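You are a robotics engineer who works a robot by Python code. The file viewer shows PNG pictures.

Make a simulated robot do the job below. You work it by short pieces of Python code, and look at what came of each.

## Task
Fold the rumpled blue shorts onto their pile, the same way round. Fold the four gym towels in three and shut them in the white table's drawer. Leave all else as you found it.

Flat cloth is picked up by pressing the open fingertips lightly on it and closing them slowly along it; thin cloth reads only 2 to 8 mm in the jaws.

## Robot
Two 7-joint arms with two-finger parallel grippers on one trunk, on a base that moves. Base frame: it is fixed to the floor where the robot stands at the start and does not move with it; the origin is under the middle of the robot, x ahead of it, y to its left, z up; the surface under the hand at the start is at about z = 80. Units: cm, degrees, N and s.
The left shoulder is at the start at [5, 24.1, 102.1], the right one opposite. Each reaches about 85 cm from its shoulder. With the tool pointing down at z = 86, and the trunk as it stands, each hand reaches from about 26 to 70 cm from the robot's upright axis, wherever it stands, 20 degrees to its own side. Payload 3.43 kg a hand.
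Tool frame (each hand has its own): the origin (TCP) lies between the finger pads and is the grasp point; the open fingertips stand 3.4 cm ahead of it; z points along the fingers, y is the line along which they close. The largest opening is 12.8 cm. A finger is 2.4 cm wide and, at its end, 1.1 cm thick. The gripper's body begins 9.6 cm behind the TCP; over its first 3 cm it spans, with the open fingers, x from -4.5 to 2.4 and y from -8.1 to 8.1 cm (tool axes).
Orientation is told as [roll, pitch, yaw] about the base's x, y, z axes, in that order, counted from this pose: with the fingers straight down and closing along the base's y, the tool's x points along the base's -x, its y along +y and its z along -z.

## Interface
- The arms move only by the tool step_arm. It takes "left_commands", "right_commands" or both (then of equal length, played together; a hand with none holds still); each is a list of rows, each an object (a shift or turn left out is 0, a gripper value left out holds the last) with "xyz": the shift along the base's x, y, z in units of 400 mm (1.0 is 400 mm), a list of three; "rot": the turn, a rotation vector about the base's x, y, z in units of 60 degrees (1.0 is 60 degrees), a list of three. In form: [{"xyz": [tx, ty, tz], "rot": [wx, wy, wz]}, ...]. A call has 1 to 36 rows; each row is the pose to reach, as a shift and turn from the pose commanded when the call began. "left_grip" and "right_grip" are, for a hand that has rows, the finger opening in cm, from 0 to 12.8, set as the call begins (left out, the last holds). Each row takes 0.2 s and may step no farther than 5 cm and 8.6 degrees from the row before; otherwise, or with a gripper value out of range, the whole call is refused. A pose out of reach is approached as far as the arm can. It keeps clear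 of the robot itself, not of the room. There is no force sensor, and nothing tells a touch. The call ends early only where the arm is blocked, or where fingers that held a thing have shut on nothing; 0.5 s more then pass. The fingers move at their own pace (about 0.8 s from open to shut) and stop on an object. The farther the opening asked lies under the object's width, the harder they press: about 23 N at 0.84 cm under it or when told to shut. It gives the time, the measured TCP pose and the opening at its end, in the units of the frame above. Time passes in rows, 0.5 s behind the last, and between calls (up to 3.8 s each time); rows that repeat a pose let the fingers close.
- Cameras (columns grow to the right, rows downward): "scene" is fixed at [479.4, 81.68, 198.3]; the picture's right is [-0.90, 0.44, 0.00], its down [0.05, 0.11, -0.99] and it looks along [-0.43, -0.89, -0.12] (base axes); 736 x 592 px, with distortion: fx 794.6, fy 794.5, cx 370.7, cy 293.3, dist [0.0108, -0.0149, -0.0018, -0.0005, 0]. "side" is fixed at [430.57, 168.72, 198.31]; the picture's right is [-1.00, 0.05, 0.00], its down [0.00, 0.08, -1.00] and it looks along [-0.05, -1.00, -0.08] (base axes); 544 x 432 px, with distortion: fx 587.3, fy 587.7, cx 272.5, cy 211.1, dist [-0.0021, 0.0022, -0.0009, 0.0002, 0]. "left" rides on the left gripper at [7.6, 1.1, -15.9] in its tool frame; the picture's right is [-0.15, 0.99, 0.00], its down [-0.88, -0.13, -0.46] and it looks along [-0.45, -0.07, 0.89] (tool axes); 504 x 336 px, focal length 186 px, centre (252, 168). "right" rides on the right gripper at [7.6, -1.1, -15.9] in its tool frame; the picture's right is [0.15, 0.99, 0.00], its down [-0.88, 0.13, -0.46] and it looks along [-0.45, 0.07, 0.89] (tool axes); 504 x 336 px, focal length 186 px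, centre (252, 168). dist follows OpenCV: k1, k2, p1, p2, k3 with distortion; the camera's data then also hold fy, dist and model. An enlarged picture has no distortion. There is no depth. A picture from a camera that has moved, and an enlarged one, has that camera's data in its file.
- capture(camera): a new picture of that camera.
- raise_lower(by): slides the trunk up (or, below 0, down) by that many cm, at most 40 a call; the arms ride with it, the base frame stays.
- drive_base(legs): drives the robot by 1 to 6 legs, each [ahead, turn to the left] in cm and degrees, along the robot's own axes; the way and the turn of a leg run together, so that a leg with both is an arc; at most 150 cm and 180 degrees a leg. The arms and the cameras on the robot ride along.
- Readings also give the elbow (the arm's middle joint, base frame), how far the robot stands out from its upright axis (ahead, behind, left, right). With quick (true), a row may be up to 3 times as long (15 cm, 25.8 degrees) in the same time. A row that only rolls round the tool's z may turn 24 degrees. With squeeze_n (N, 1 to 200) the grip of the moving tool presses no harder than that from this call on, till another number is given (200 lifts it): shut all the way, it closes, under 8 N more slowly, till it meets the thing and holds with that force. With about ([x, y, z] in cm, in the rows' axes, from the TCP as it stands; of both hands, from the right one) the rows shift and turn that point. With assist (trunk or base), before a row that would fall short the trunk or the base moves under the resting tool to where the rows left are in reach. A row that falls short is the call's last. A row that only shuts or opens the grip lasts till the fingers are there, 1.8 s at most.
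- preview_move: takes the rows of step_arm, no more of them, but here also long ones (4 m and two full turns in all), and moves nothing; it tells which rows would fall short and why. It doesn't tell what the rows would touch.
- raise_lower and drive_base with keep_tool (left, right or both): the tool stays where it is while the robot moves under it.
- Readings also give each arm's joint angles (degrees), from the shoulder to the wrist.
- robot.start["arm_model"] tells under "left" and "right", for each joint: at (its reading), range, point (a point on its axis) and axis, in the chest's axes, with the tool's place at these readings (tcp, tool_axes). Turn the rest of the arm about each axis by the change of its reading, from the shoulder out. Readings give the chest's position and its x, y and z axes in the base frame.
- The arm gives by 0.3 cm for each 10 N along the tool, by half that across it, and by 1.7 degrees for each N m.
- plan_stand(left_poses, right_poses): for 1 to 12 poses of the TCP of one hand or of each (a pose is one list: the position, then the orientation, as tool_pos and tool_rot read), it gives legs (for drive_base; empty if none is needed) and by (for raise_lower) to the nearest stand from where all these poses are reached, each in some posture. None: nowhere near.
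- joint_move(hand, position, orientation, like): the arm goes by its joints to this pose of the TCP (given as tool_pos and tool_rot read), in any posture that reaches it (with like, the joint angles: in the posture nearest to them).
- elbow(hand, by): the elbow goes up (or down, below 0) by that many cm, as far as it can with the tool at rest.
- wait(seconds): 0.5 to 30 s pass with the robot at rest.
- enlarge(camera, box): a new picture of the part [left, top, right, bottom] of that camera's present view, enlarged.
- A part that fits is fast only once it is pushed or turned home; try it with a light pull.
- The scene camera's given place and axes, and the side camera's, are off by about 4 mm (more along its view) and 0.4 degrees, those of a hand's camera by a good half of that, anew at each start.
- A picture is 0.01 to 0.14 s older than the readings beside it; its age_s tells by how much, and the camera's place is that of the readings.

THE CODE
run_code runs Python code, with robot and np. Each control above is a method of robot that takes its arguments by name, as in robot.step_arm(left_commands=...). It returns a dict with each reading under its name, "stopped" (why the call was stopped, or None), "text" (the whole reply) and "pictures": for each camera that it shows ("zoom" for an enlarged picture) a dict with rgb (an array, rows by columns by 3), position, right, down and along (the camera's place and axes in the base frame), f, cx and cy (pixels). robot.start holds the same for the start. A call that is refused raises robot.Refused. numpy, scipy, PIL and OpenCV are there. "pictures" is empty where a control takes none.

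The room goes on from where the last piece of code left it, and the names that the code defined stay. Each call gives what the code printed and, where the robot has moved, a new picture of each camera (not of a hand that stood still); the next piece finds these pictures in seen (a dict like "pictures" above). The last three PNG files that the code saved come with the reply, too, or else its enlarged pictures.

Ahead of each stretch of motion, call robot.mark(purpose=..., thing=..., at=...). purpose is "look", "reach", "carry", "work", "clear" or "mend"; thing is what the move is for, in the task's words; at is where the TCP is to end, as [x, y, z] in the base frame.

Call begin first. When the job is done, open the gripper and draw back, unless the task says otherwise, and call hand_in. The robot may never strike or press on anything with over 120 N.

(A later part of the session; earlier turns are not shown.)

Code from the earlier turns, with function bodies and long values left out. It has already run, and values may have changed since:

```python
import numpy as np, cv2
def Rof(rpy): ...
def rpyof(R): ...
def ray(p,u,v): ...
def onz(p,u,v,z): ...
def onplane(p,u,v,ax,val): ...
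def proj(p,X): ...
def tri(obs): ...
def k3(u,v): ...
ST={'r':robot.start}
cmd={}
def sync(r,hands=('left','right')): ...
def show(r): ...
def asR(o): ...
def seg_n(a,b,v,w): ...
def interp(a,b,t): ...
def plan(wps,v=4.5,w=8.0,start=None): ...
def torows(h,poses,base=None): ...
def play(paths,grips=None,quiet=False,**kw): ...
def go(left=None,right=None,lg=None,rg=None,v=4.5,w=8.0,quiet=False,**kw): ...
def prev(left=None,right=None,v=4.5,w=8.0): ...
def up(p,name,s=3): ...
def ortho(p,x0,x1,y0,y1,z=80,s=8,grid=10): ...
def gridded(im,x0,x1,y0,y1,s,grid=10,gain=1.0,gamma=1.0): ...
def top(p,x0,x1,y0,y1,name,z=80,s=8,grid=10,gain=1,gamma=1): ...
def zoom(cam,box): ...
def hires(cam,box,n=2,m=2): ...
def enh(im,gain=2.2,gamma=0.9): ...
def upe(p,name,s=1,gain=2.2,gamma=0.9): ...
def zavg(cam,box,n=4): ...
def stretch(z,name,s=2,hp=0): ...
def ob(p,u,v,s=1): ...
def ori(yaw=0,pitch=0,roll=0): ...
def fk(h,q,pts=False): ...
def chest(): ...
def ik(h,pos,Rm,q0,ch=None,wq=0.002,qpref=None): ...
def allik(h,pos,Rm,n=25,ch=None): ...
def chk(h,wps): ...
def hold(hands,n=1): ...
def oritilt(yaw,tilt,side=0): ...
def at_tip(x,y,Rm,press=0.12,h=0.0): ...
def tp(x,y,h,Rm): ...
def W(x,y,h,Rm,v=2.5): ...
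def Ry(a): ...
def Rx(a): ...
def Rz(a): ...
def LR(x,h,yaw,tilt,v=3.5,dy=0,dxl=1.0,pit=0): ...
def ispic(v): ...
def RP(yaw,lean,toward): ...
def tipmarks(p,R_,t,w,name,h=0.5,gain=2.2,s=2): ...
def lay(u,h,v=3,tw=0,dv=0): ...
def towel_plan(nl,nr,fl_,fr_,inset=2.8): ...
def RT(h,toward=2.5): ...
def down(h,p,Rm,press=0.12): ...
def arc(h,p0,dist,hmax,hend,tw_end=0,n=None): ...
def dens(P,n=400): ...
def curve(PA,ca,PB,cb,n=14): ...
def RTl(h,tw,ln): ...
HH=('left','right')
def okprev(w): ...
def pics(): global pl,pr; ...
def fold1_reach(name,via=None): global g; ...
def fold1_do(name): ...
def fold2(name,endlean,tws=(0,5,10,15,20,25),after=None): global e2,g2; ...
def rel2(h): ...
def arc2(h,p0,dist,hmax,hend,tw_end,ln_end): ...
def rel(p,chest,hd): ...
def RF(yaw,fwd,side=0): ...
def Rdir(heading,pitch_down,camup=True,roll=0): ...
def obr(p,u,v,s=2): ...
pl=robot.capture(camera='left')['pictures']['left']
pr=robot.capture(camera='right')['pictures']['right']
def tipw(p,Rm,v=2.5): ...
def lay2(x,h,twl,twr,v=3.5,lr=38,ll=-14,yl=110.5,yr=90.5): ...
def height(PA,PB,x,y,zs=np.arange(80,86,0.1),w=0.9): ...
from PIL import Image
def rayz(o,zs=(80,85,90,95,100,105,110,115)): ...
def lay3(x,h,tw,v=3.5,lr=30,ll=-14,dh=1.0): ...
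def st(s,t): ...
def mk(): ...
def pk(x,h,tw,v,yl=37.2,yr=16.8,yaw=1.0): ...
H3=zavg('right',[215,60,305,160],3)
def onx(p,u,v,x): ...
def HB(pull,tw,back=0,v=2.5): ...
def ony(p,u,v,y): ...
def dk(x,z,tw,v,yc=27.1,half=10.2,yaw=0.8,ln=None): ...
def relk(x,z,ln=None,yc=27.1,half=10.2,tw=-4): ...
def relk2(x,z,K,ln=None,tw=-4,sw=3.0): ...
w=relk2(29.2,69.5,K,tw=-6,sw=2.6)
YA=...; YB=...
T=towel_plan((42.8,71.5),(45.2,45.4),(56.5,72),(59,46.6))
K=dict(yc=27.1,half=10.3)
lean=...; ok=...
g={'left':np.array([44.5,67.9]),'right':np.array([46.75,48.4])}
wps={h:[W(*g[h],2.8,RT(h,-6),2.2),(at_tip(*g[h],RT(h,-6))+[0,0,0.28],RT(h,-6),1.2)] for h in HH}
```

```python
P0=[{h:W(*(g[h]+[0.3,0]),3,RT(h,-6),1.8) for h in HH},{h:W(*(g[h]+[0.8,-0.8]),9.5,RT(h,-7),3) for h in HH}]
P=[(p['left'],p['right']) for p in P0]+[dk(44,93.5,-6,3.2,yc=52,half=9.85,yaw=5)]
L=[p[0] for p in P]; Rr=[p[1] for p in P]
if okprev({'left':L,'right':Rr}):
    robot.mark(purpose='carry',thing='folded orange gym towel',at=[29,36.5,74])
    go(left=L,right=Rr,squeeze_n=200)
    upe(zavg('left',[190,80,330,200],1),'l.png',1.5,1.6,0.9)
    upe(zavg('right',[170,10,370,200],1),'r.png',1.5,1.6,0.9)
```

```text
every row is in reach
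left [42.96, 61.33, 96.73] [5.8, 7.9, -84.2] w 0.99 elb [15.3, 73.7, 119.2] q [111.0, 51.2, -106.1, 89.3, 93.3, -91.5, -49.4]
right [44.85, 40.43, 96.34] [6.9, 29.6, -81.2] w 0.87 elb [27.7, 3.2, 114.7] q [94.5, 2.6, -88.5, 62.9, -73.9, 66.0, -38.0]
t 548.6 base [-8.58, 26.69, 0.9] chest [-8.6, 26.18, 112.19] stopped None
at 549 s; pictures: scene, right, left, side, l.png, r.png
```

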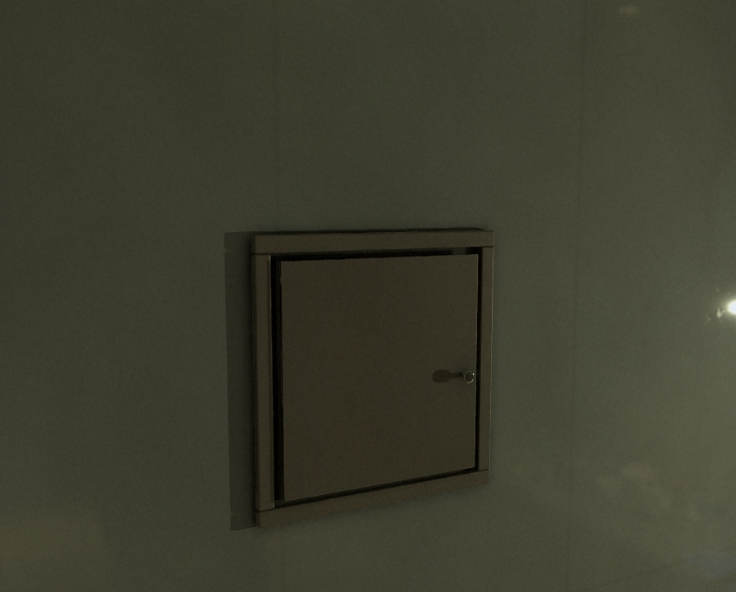

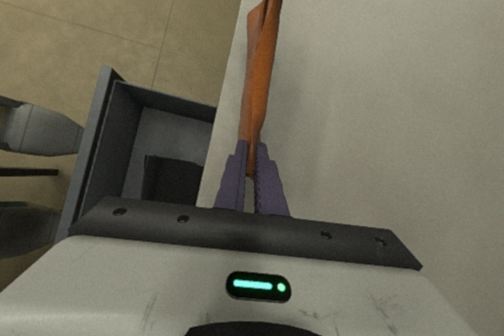

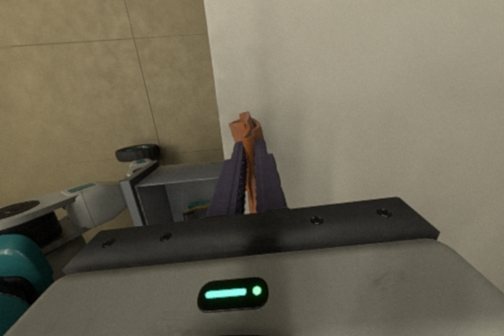

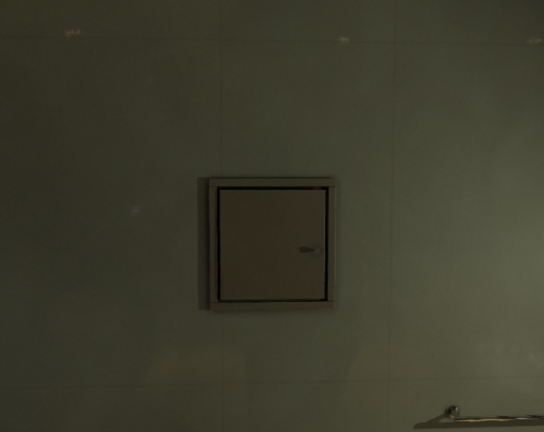

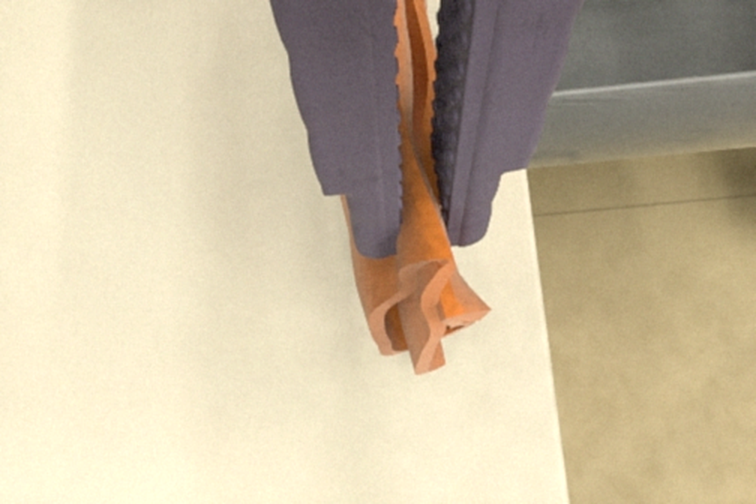

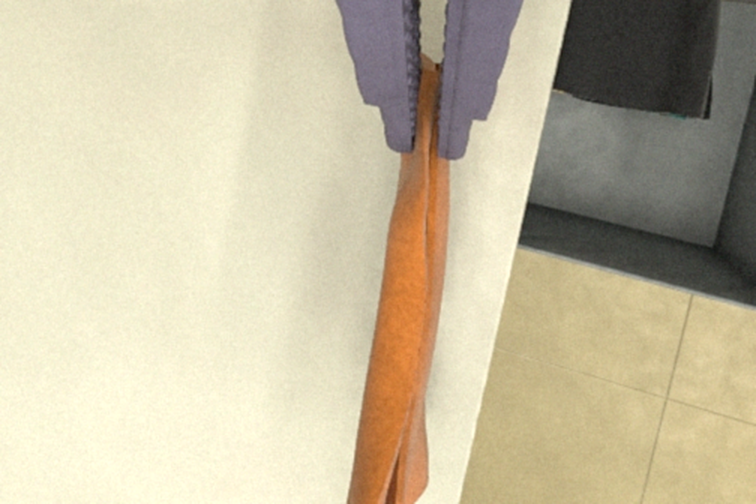

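```python
K=dict(yc=26.7,half=9.85)
P=[dk(38,94,-5,3.6,yc=33,half=9.85,yaw=2),dk(36,91,-5,2.6,**K),dk(36.3,84,-8,2.8,**K),dk(37.5,79.5,-12,2.0,**K),dk(37.6,77.3,-12,1.6,**K),dk(35.5,74.3,-11,2.2,**K),dk(32.2,71.7,-9,2.2,**K),dk(29.0,70.0,-7,1.8,**K)]
L=[p[0] for p in P]; Rr=[p[1] for p in P]
if okprev({'left':L,'right':Rr}):
    go(left=L,right=Rr)
    pics()
    upe(zavg('left',[170,70,370,200],2),'l.png',1.5,2.0,0.8)
    upe(zavg('right',[150,0,370,200],2),'r.png',1.5,2.0,0.8)
```

```text
every row is in reach
left [28.57, 36.07, 73.19] [7.1, 7.8, -88.0] w 0.99 elb [25.6, 59.6, 110.0] q [87.5, 19.7, -118.1, 110.6, 69.9, -72.6, 7.7]
right [28.95, 15.14, 72.86] [7.9, 29.7, -85.0] w 0.87 elb [15.3, -21.8, 105.1] q [70.1, 54.8, -105.1, 116.5, -107.6, 38.2, -28.7]
t 556.1 base [-8.58, 26.69, 0.9] chest [-8.6, 26.16, 112.22] stopped None
at 556 s; pictures: scene, right, left, side, l.png, r.png
```

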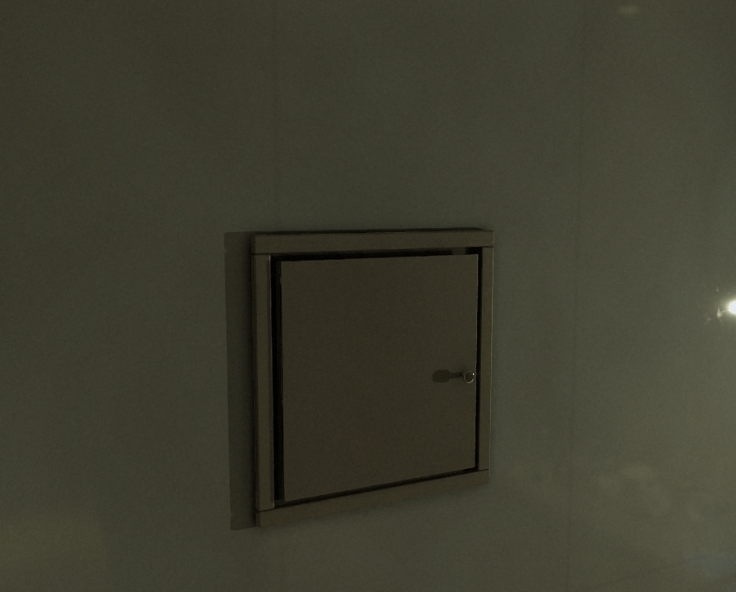

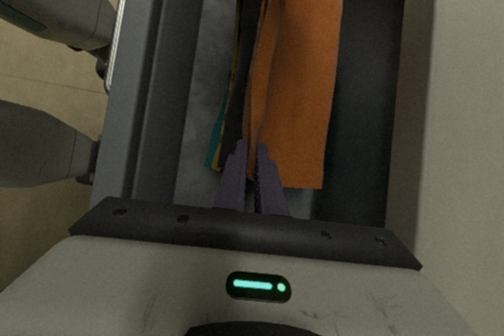

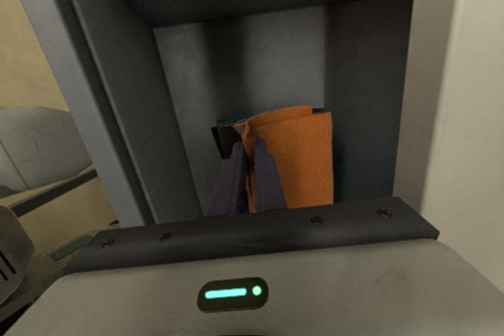

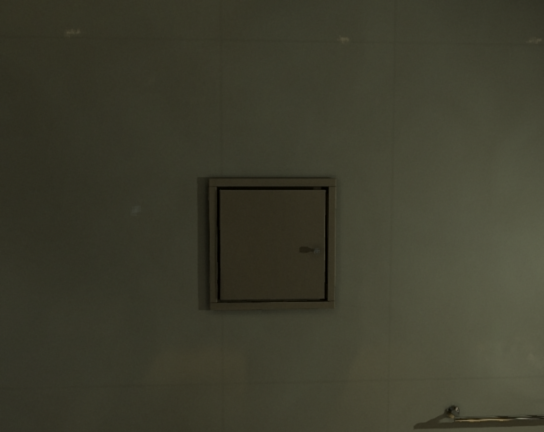

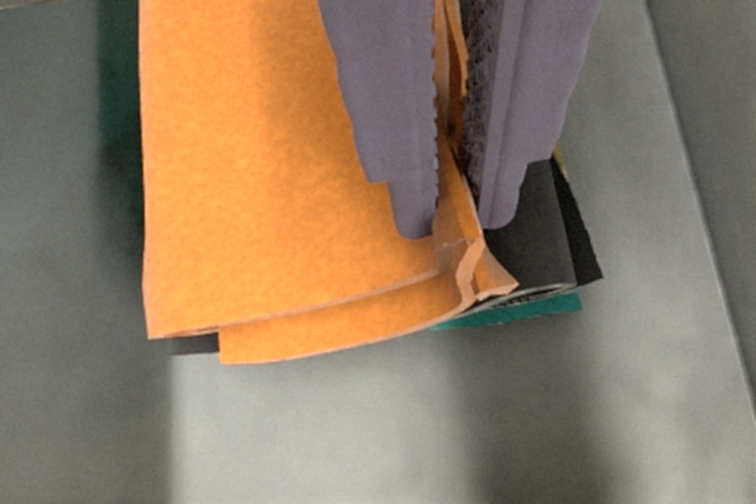

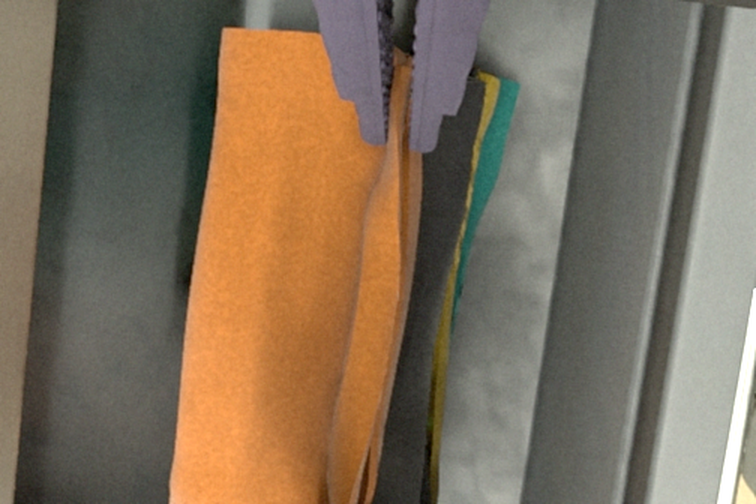

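```python
w=relk2(29.0,70.0,K,tw=-6,sw=1.2)
w['left'][-1]=W(30,42,5,RP(1,-12,-5),4); w['right'][-1]=W(25,21,4,RP(1,14,-3),4)
if okprev(w):
    robot.mark(purpose='clear',thing='folded orange gym towel',at=list(w['left'][-1][0]))
    go(left=w['left'],right=w['right'],lg=5.0,rg=5.0)
    pics()
    top(pr,16,44,4,50,'r.png',z=69,s=16,grid=5,gain=1.8,gamma=0.8)
    YA=zavg('left',[170,80,330,220],3); upe(YA,'l.png',1.7,2.0,0.8)
    YB=zavg('right',[200,20,380,210],3); upe(YB,'z.png',1.7,2.0,0.8)
```

```text
every row is in reach
left [29.84, 42.69, 88.2] [5.2, -12.1, -90.3] w 4.98 elb [15.1, 74.5, 116.0] q [103.1, 53.7, -106.9, 124.8, 92.3, -67.3, -20.8]
right [24.97, 20.11, 87.19] [3.0, 13.9, -88.2] w 5.02 elb [22.4, -15.5, 112.6] q [91.5, 39.2, -95.9, 129.1, -95.1, 71.5, 0.0]
t 559.4 base [-8.58, 26.69, 0.9] chest [-8.59, 26.14, 112.11] stopped None
at 559 s; pictures: scene, right, left, side, r.png, l.png, z.png
```

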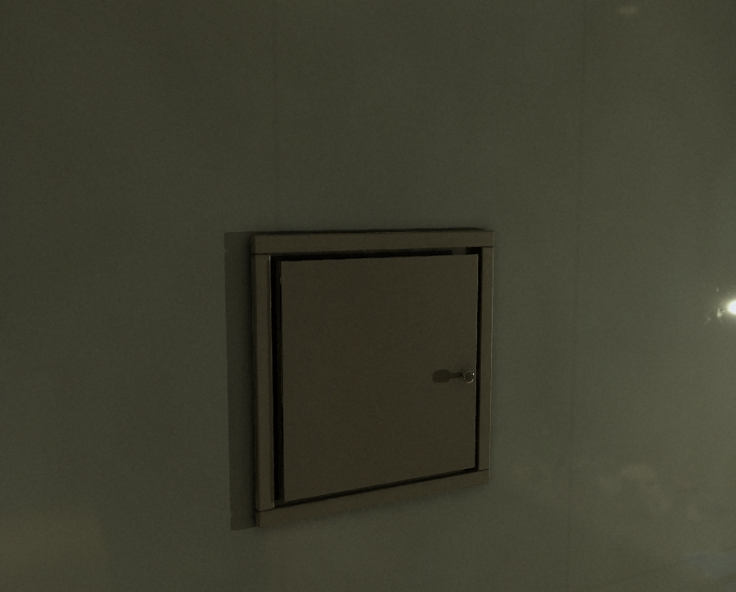

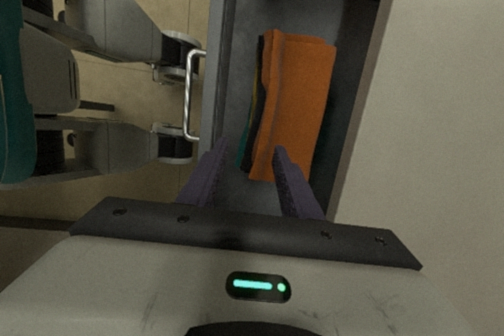

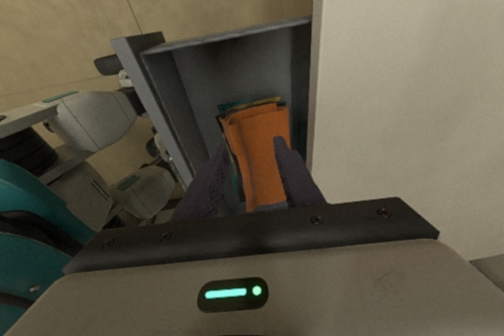

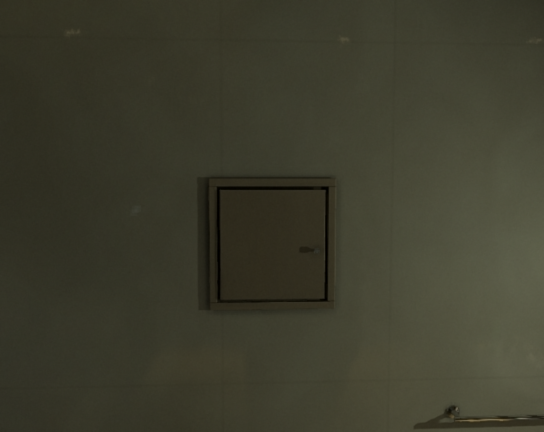

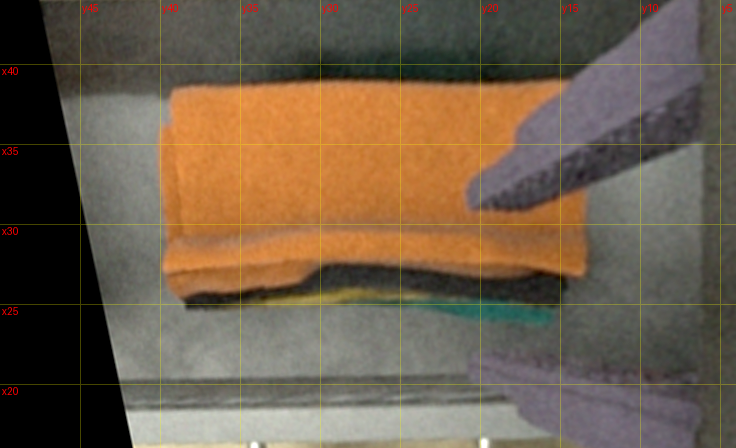

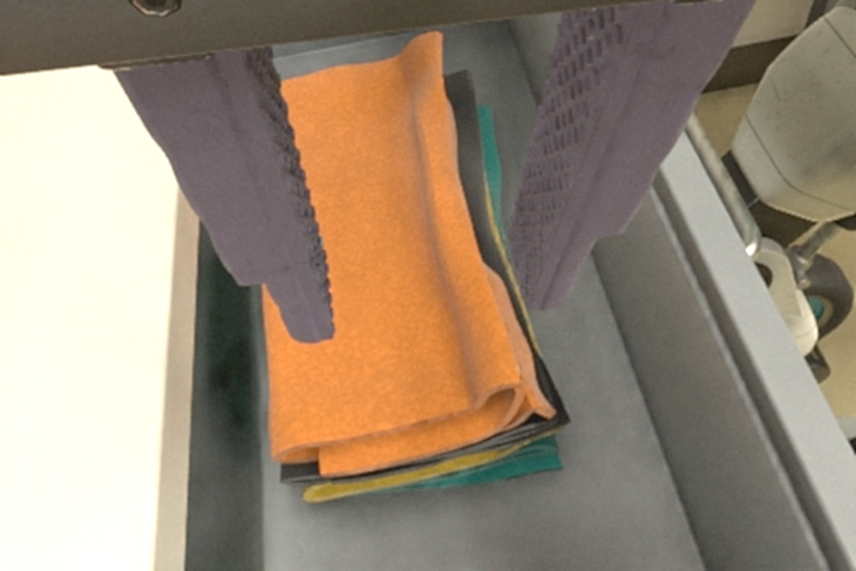

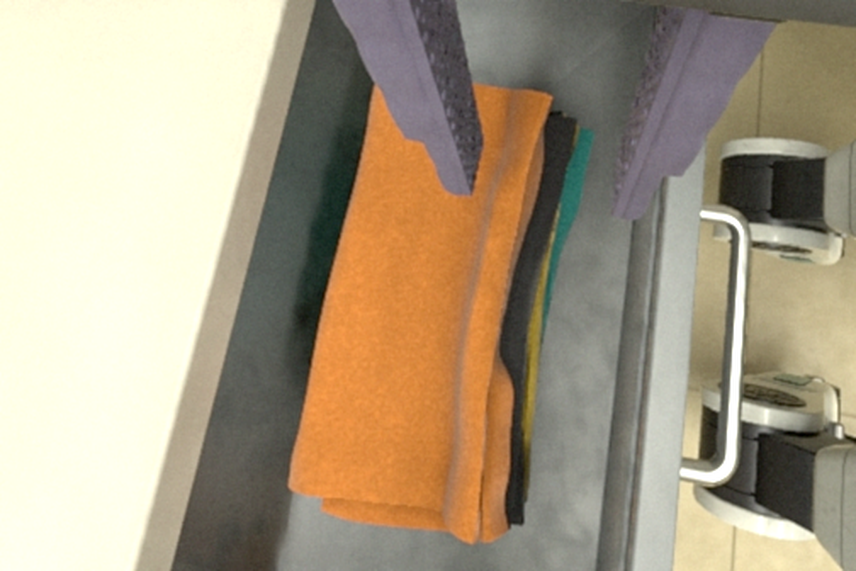

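```python
print(tri([ob(YA,438,35,1.7),ob(YB,548,97,1.7)]),tri([ob(YA,515,387,1.7),ob(YB,476,540,1.7)]),tri([ob(YA,272,458,1.7),ob(YB,291,490,1.7)]),tri([ob(YA,321,472,1.7),ob(YB,322,512,1.7)]))
ZA=zavg('left',[208,95,268,135],4); upe(ZA,'l.png',2,2.0,0.8)
ZB=zavg('right',[225,20,305,110],4); upe(ZB,'r.png',2,2.0,0.8)
ZC=zavg('right',[225,100,305,190],4); upe(ZC,'z.png',2,2.0,0.8)
```

```text
(array([27.  , 14.08, 70.64]), [0.06, 0.05]) (array([27.08, 38.91, 70.47]), [1.59, 1.36]) (array([38.62, 39.42, 68.57]), [1.16, 0.95]) (array([36.51, 40.32, 68.24]), [0.22, 0.2])
at 559 s; pictures: l.png, r.png, z.png
```

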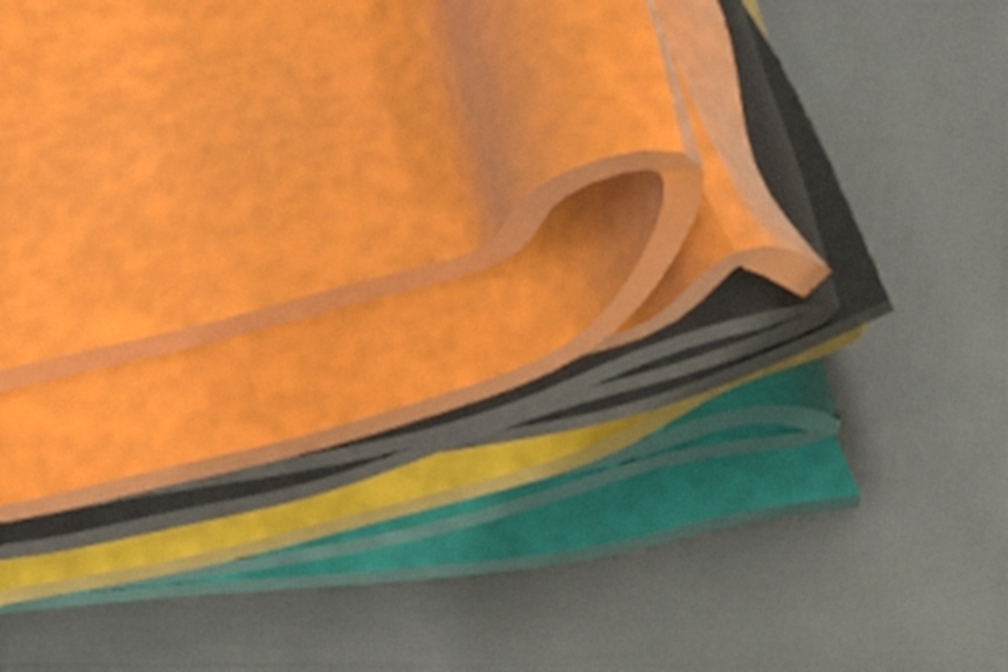

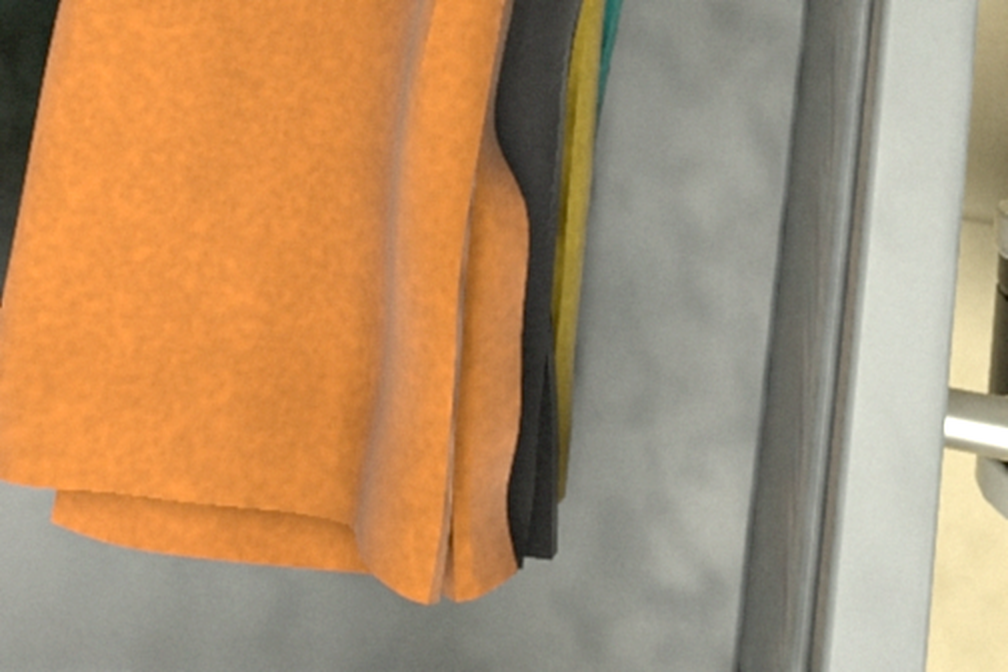

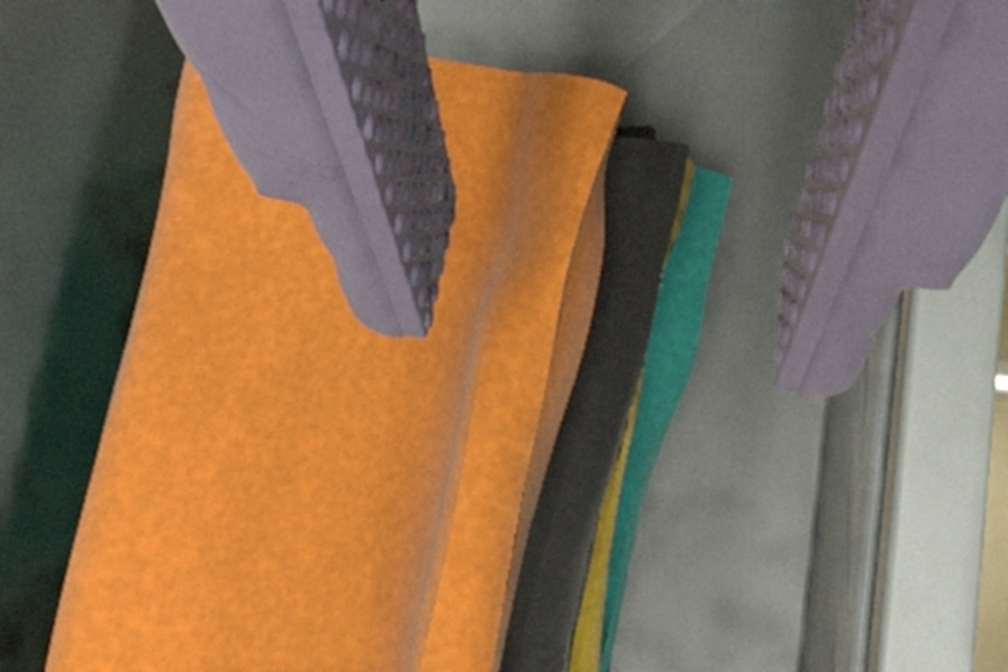

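```python
HZ=zavg('right',[160,35,240,155],3); upe(HZ,'r.png',1.5,1.6,0.9)
for u,v in ((738,240),(733,350),(728,455)): print(onz(*ob(YB,u,v,1.7),70.0))
print(onz(*ob(YB,700,212,1.7),70.0),onz(*ob(YB,681,468,1.7),70.0))
```

```text
[14.61 21.02 70.  ]
[14.39 27.13 70.  ]
[14.21 32.51 70.  ]
[16.93 19.73 70.  ] [16.61 33.61 70.  ]
at 559 s; pictures: r.png
```

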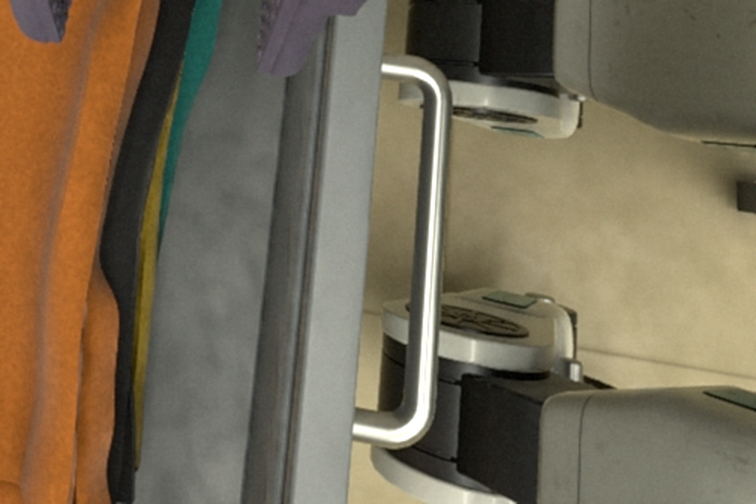

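```python
Rr=[HB(22.75,-1,11.5,3.5),HB(22.75,-1,4,3),HB(22.75,-1,0,1.5)]
L=[W(31,48,12,RP(0,-12,-5),4),W(32,50,16,RP(0,-12,-5),4),(None,None)]
push=[HB(20.5,-3,0,1.0),HB(13,-11,0,1.8),HB(4,-20,0,1.8),HB(1,-22,0,1.0),HB(-0.3,-22,0,0.5)]
if okprev({'left':L+[(None,None)]*5,'right':Rr+push}):
    robot.mark(purpose='reach',thing="white table's drawer",at=list(Rr[-1][0]))
    go(left=L,right=Rr,rg=2.5,lg=5.0,quiet=True)
    if not ST['bad']:
        r=play(hold(['right'],1),{'right':0})
        if 0.9<r['right_width']<1.5:
            robot.mark(purpose='work',thing="white table's drawer",at=list(push[-1][0]))
            r=go(right=push[:2])
            print('lag',np.array(r['right_tool_pos'])-cmd['right'][0])
            upe(zavg('left',[150,60,330,220],2),'l.png',1.7,2.0,0.8)
```

```text
every row is in reach
left [31.81, 50.7, 99.15] [5.0, -12.0, -91.0] w 4.98 elb [9.8, 77.6, 117.9] q [113.1, 64.0, -97.8, 116.0, 108.5, -84.8, -39.1]
right [14.42, 26.91, 71.44] [0.7, 0.0, -88.6] w 1.18 elb [26.9, 1.4, 104.5] q [77.4, 5.7, -115.8, 118.3, -115.4, 73.5, 29.0]
t 562.6 base [-8.58, 26.69, 0.9] chest [-8.61, 26.17, 112.11] stopped None
left [31.81, 50.71, 99.14] [5.0, -12.0, -91.0] w 4.98 elb [9.8, 77.6, 117.9] q [113.0, 64.1, -97.9, 116.1, 108.4, -84.7, -39.1]
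right [23.96, 27.1, 71.44] [10.3, 0.1, -88.5] w 1.18 elb [27.3, 0.5, 106.7] q [81.6, 7.3, -116.8, 110.5, -119.2, 70.9, 22.2]
t 564.6 base [-8.58, 26.69, 0.9] chest [-8.61, 26.17, 112.16] stopped None
lag [ 0.09  0.09 -0.03]
at 565 s; pictures: scene, right, left, side, l.png
```

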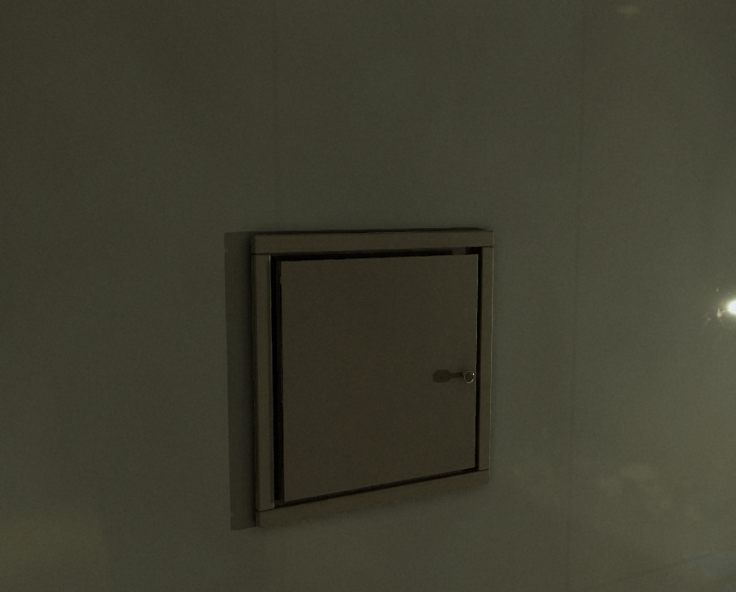

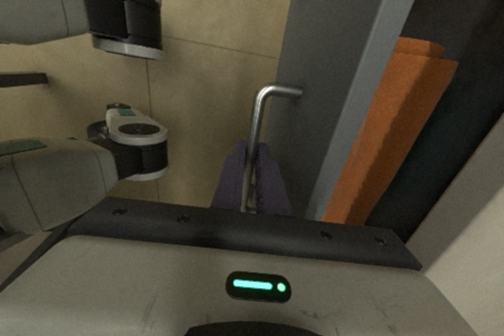

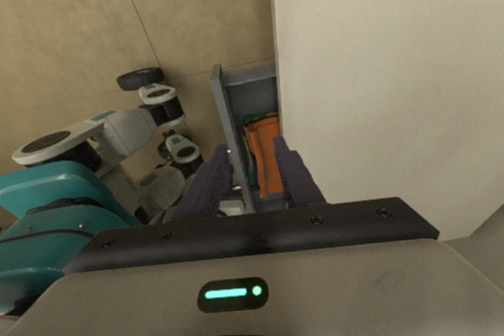

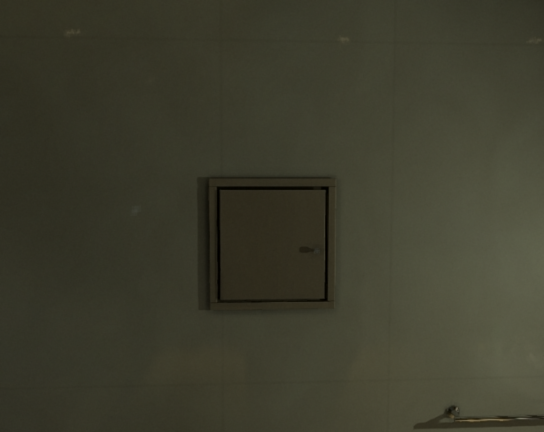

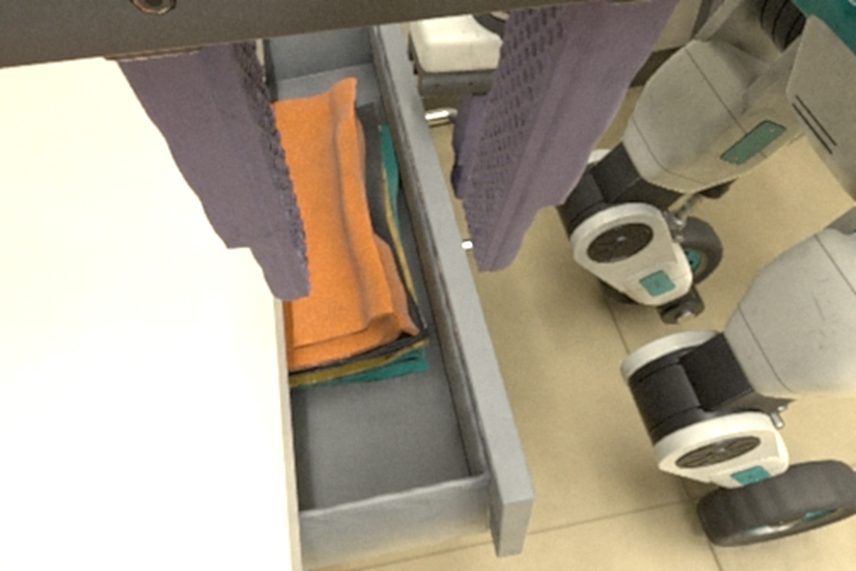

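```python
Z=zavg('left',[150,60,330,220],1); print('teal corner',onz(*ob(Z,427,371,1.7),63.4),'ridge',onz(*ob(Z,354,80,1.7),70.6))
r=go(right=push[2:])
print('lag',np.array(r['right_tool_pos'])-cmd['right'][0])
upe(zavg('left',[200,60,330,220],2),'l.png',1.7,2.0,0.8)
upe(zavg('right',[200,30,400,200],2),'r.png',1.7,2.4,0.7)
```

```text
teal corner [31.17 40.71 63.4 ] ridge [32.8  14.35 70.6 ]
left [31.76, 50.7, 99.18] [5.0, -12.0, -91.0] w 4.98 elb [9.8, 77.6, 117.9] q [113.0, 64.1, -97.9, 116.1, 108.5, -84.8, -39.1]
right [36.64, 27.35, 71.35] [21.2, 0.3, -88.4] w 1.18 elb [27.5, 0.6, 107.7] q [83.4, 7.0, -118.1, 94.8, -123.6, 64.3, 12.1]
t 567.3 base [-8.59, 26.69, 0.9] chest [-8.67, 26.18, 112.16] stopped None
lag [-0.25  0.15 -0.04]
at 567 s; pictures: scene, right, side, l.png, r.png
```

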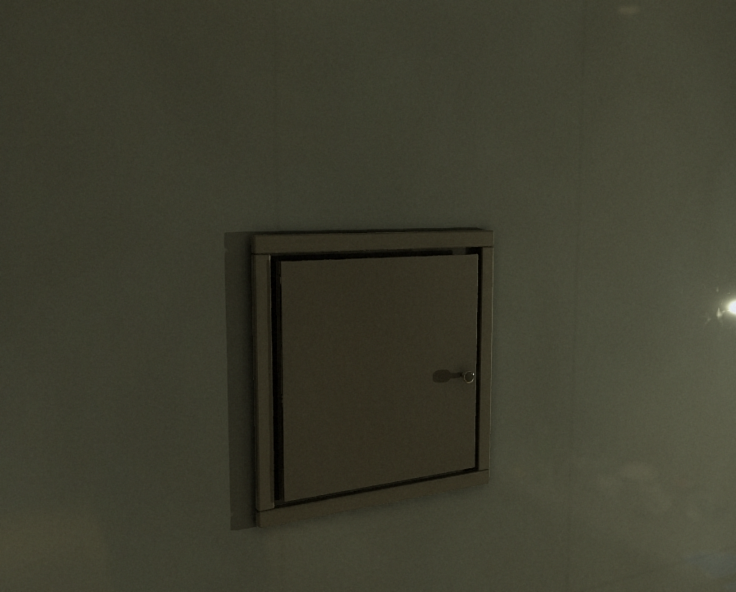

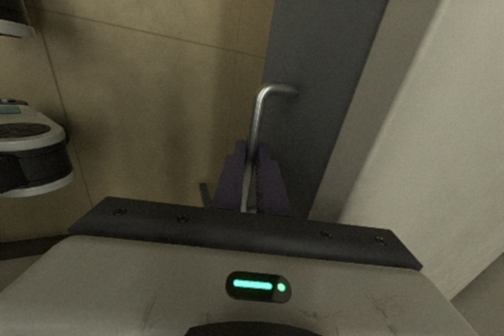

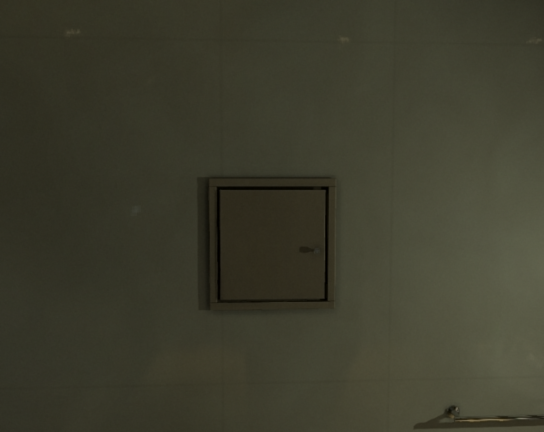

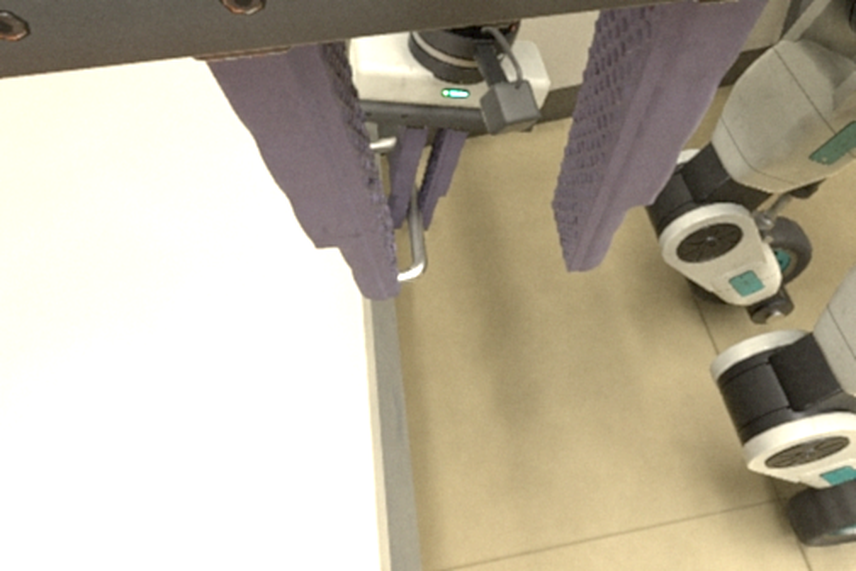

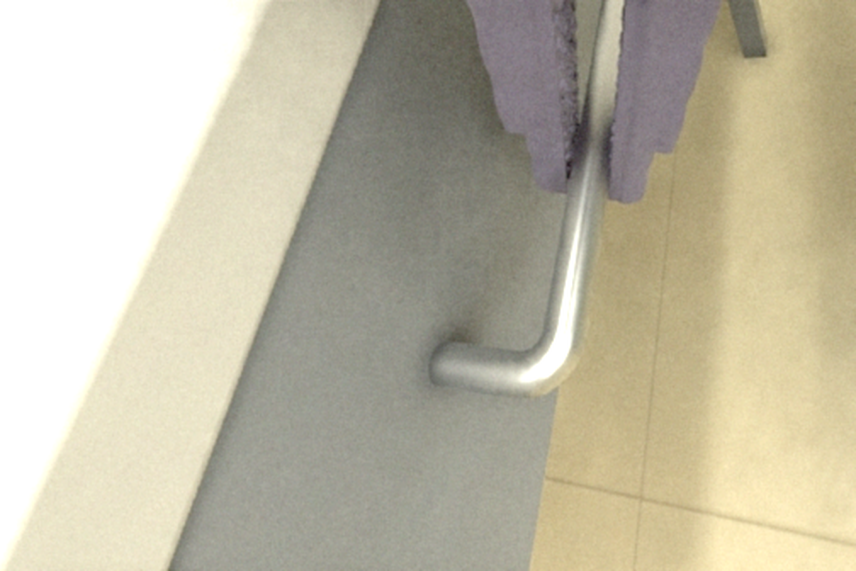

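```python
im=Image.fromarray(enh(Z['rgb'],2.0,0.8)).rotate(180).crop((140,20,300,260)).resize((640,960),Image.LANCZOS); im.save('z.png')
for nm,uv,z in (('black corner',(429,341),66.4),('orange hem corner',(417,331),68.8),('orange ridge L',(393,314),70.5),('teal R',(389,127),64.3),('wall foot L',(466,474),63.2)): print(nm,onz(*ob(Z,*uv,1.7),z))
for nm,uv,z in (('black corner',(569,421),66.4),('orange hem corner',(555,412),68.8),('orange ridge L',(515,387),70.5),('teal R',(492,107),64.3),('teal L',(562,468),63.4)): print('before',nm,onz(*ob(YA,*uv,1.7),z))
```

```text
black corner [30.63 39.68 66.4 ]
orange hem corner [31.39 39.87 68.8 ]
orange ridge L [32.86 39.08 70.5 ]
teal R [30.26 15.17 64.3 ]
wall foot L [29.84 48.6  63.2 ]
before black corner [24.7  39.22 66.4 ]
before orange hem corner [25.54 39.65 68.8 ]
before orange ridge L [27.2 38.9 70.5]
before teal R [23.91 14.99 64.3 ]
before teal L [25.24 40.36 63.4 ]
at 567 s; pictures: z.png
```

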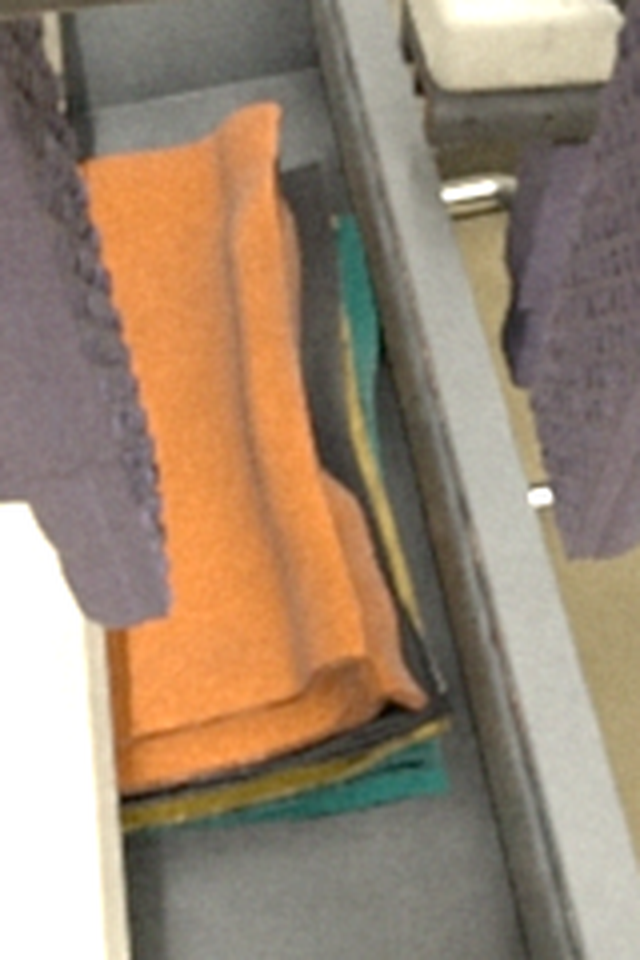

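```python
Rr=[HB(-0.05,-22,0,0.15),HB(-0.05,-22,0.1,0.1),HB(0,-22,5,2),HB(0,-22,12,3.5),W(27,13,14,RP(0,18,-8),4.5)]
rr=prev(right=Rr)
if 'every row' in rr['text']:
    robot.mark(purpose='clear',thing="white table's drawer",at=list(Rr[-1][0]))
    go(right=Rr[:4],rg=2.6,quiet=True)
    F1=zavg('right',[215,60,305,160],2)
    go(right=Rr[4:],rg=5.0)
    pics()
    upe(F1,'z.png',1.5,1.8,0.8)
    upe(zavg('right',[200,0,400,215],3),'r.png',2,1.8,0.8)
    upe(zavg('left',[220,20,340,220],3),'l.png',2,1.8,0.8)
```

```text
every row is in reach
left [31.82, 50.73, 99.1] [4.9, -12.0, -90.9] w 4.98 elb [9.7, 77.6, 118.3] q [114.9, 63.9, -100.1, 116.1, 109.1, -84.0, -39.4]
right [26.65, 11.96, 97.16] [8.6, 17.7, -87.3] w 4.98 elb [13.3, -23.6, 117.6] q [109.5, 60.5, -94.7, 133.6, -77.3, 72.8, -17.0]
t 570.8 base [-8.58, 26.69, 0.9] chest [-8.58, 26.19, 112.1] stopped None
at 571 s; pictures: scene, right, side, z.png, r.png, l.png
```

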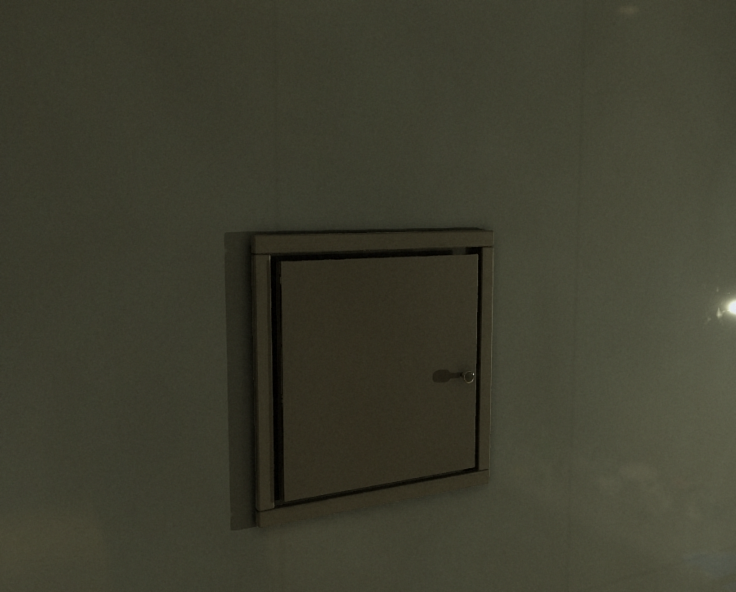

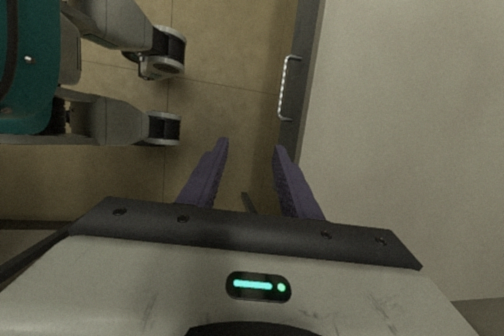

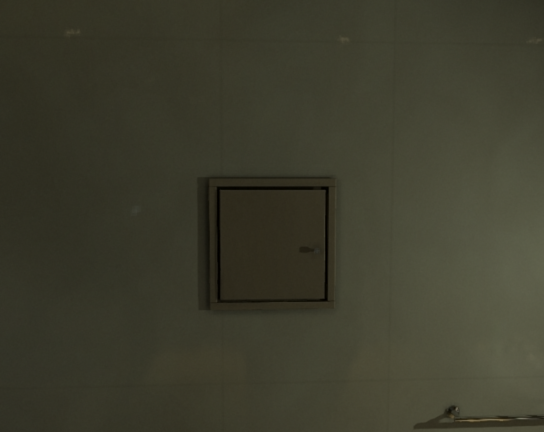

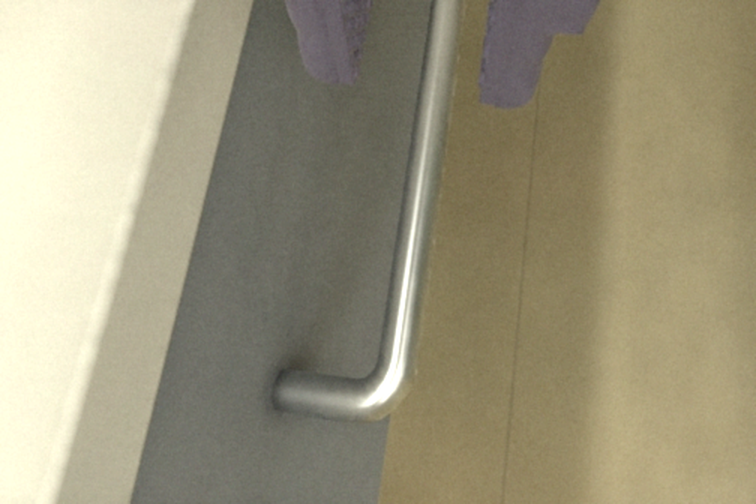

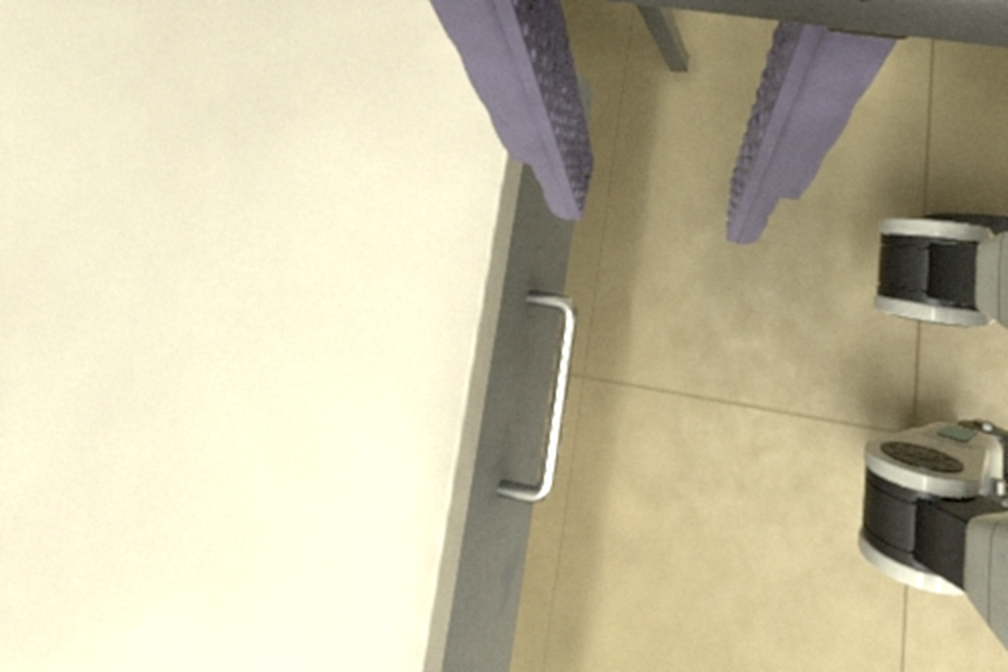

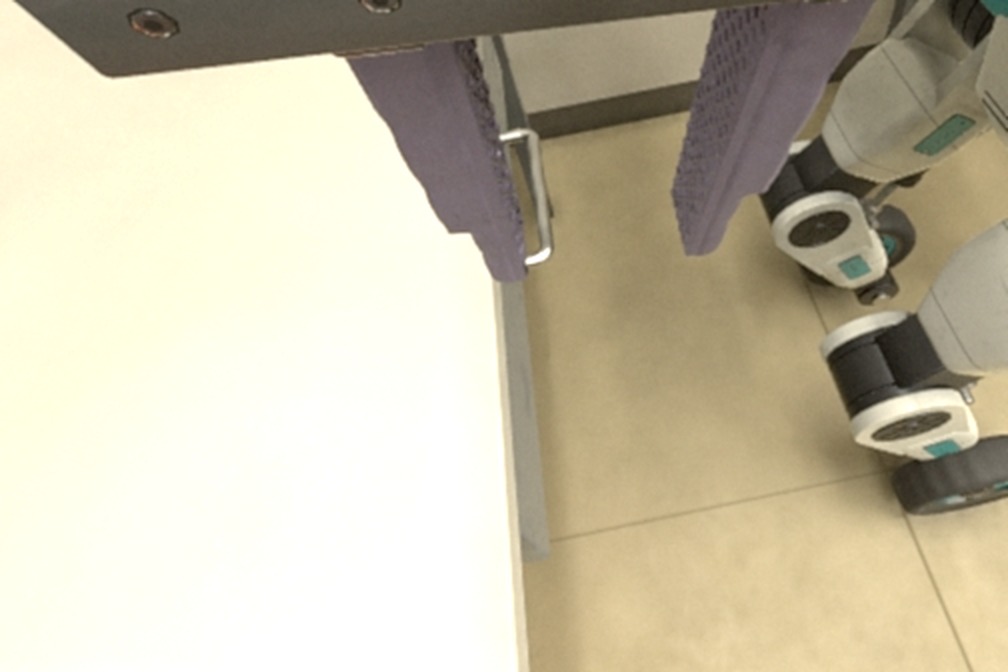

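```python
F2=zavg('right',[200,0,400,215],2)
print('now',onz(*ob(F1,421,210,1.5),70),onz(*ob(F2,560,400,2),70),'before',onz(*ob(H3,436,240,1.5),70))
print('post base now',onz(*ob(F1,279,391,1.5),70),'before',onz(*ob(H3,328,405,1.5),70))
```

```text
now [36.87 28.57 70.  ] [36.87 27.18 70.  ] before [37.02 27.38 70.  ]
post base now [40.5  34.16 70.  ] before [40.47 34.11 70.  ]
at 571 s; pictures: 1383_zoom.png, 1384_zoom.png
```

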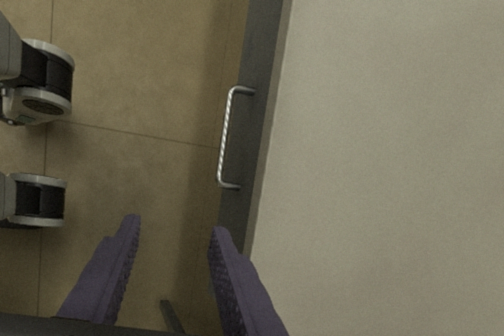

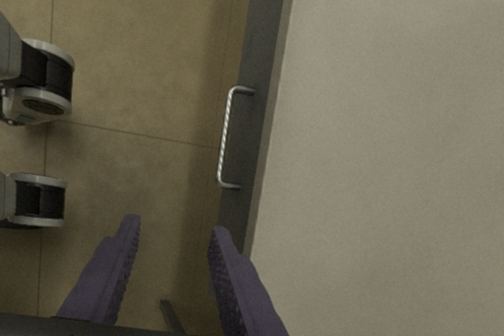

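Request:
hand_in()

```text
Handed in.
```

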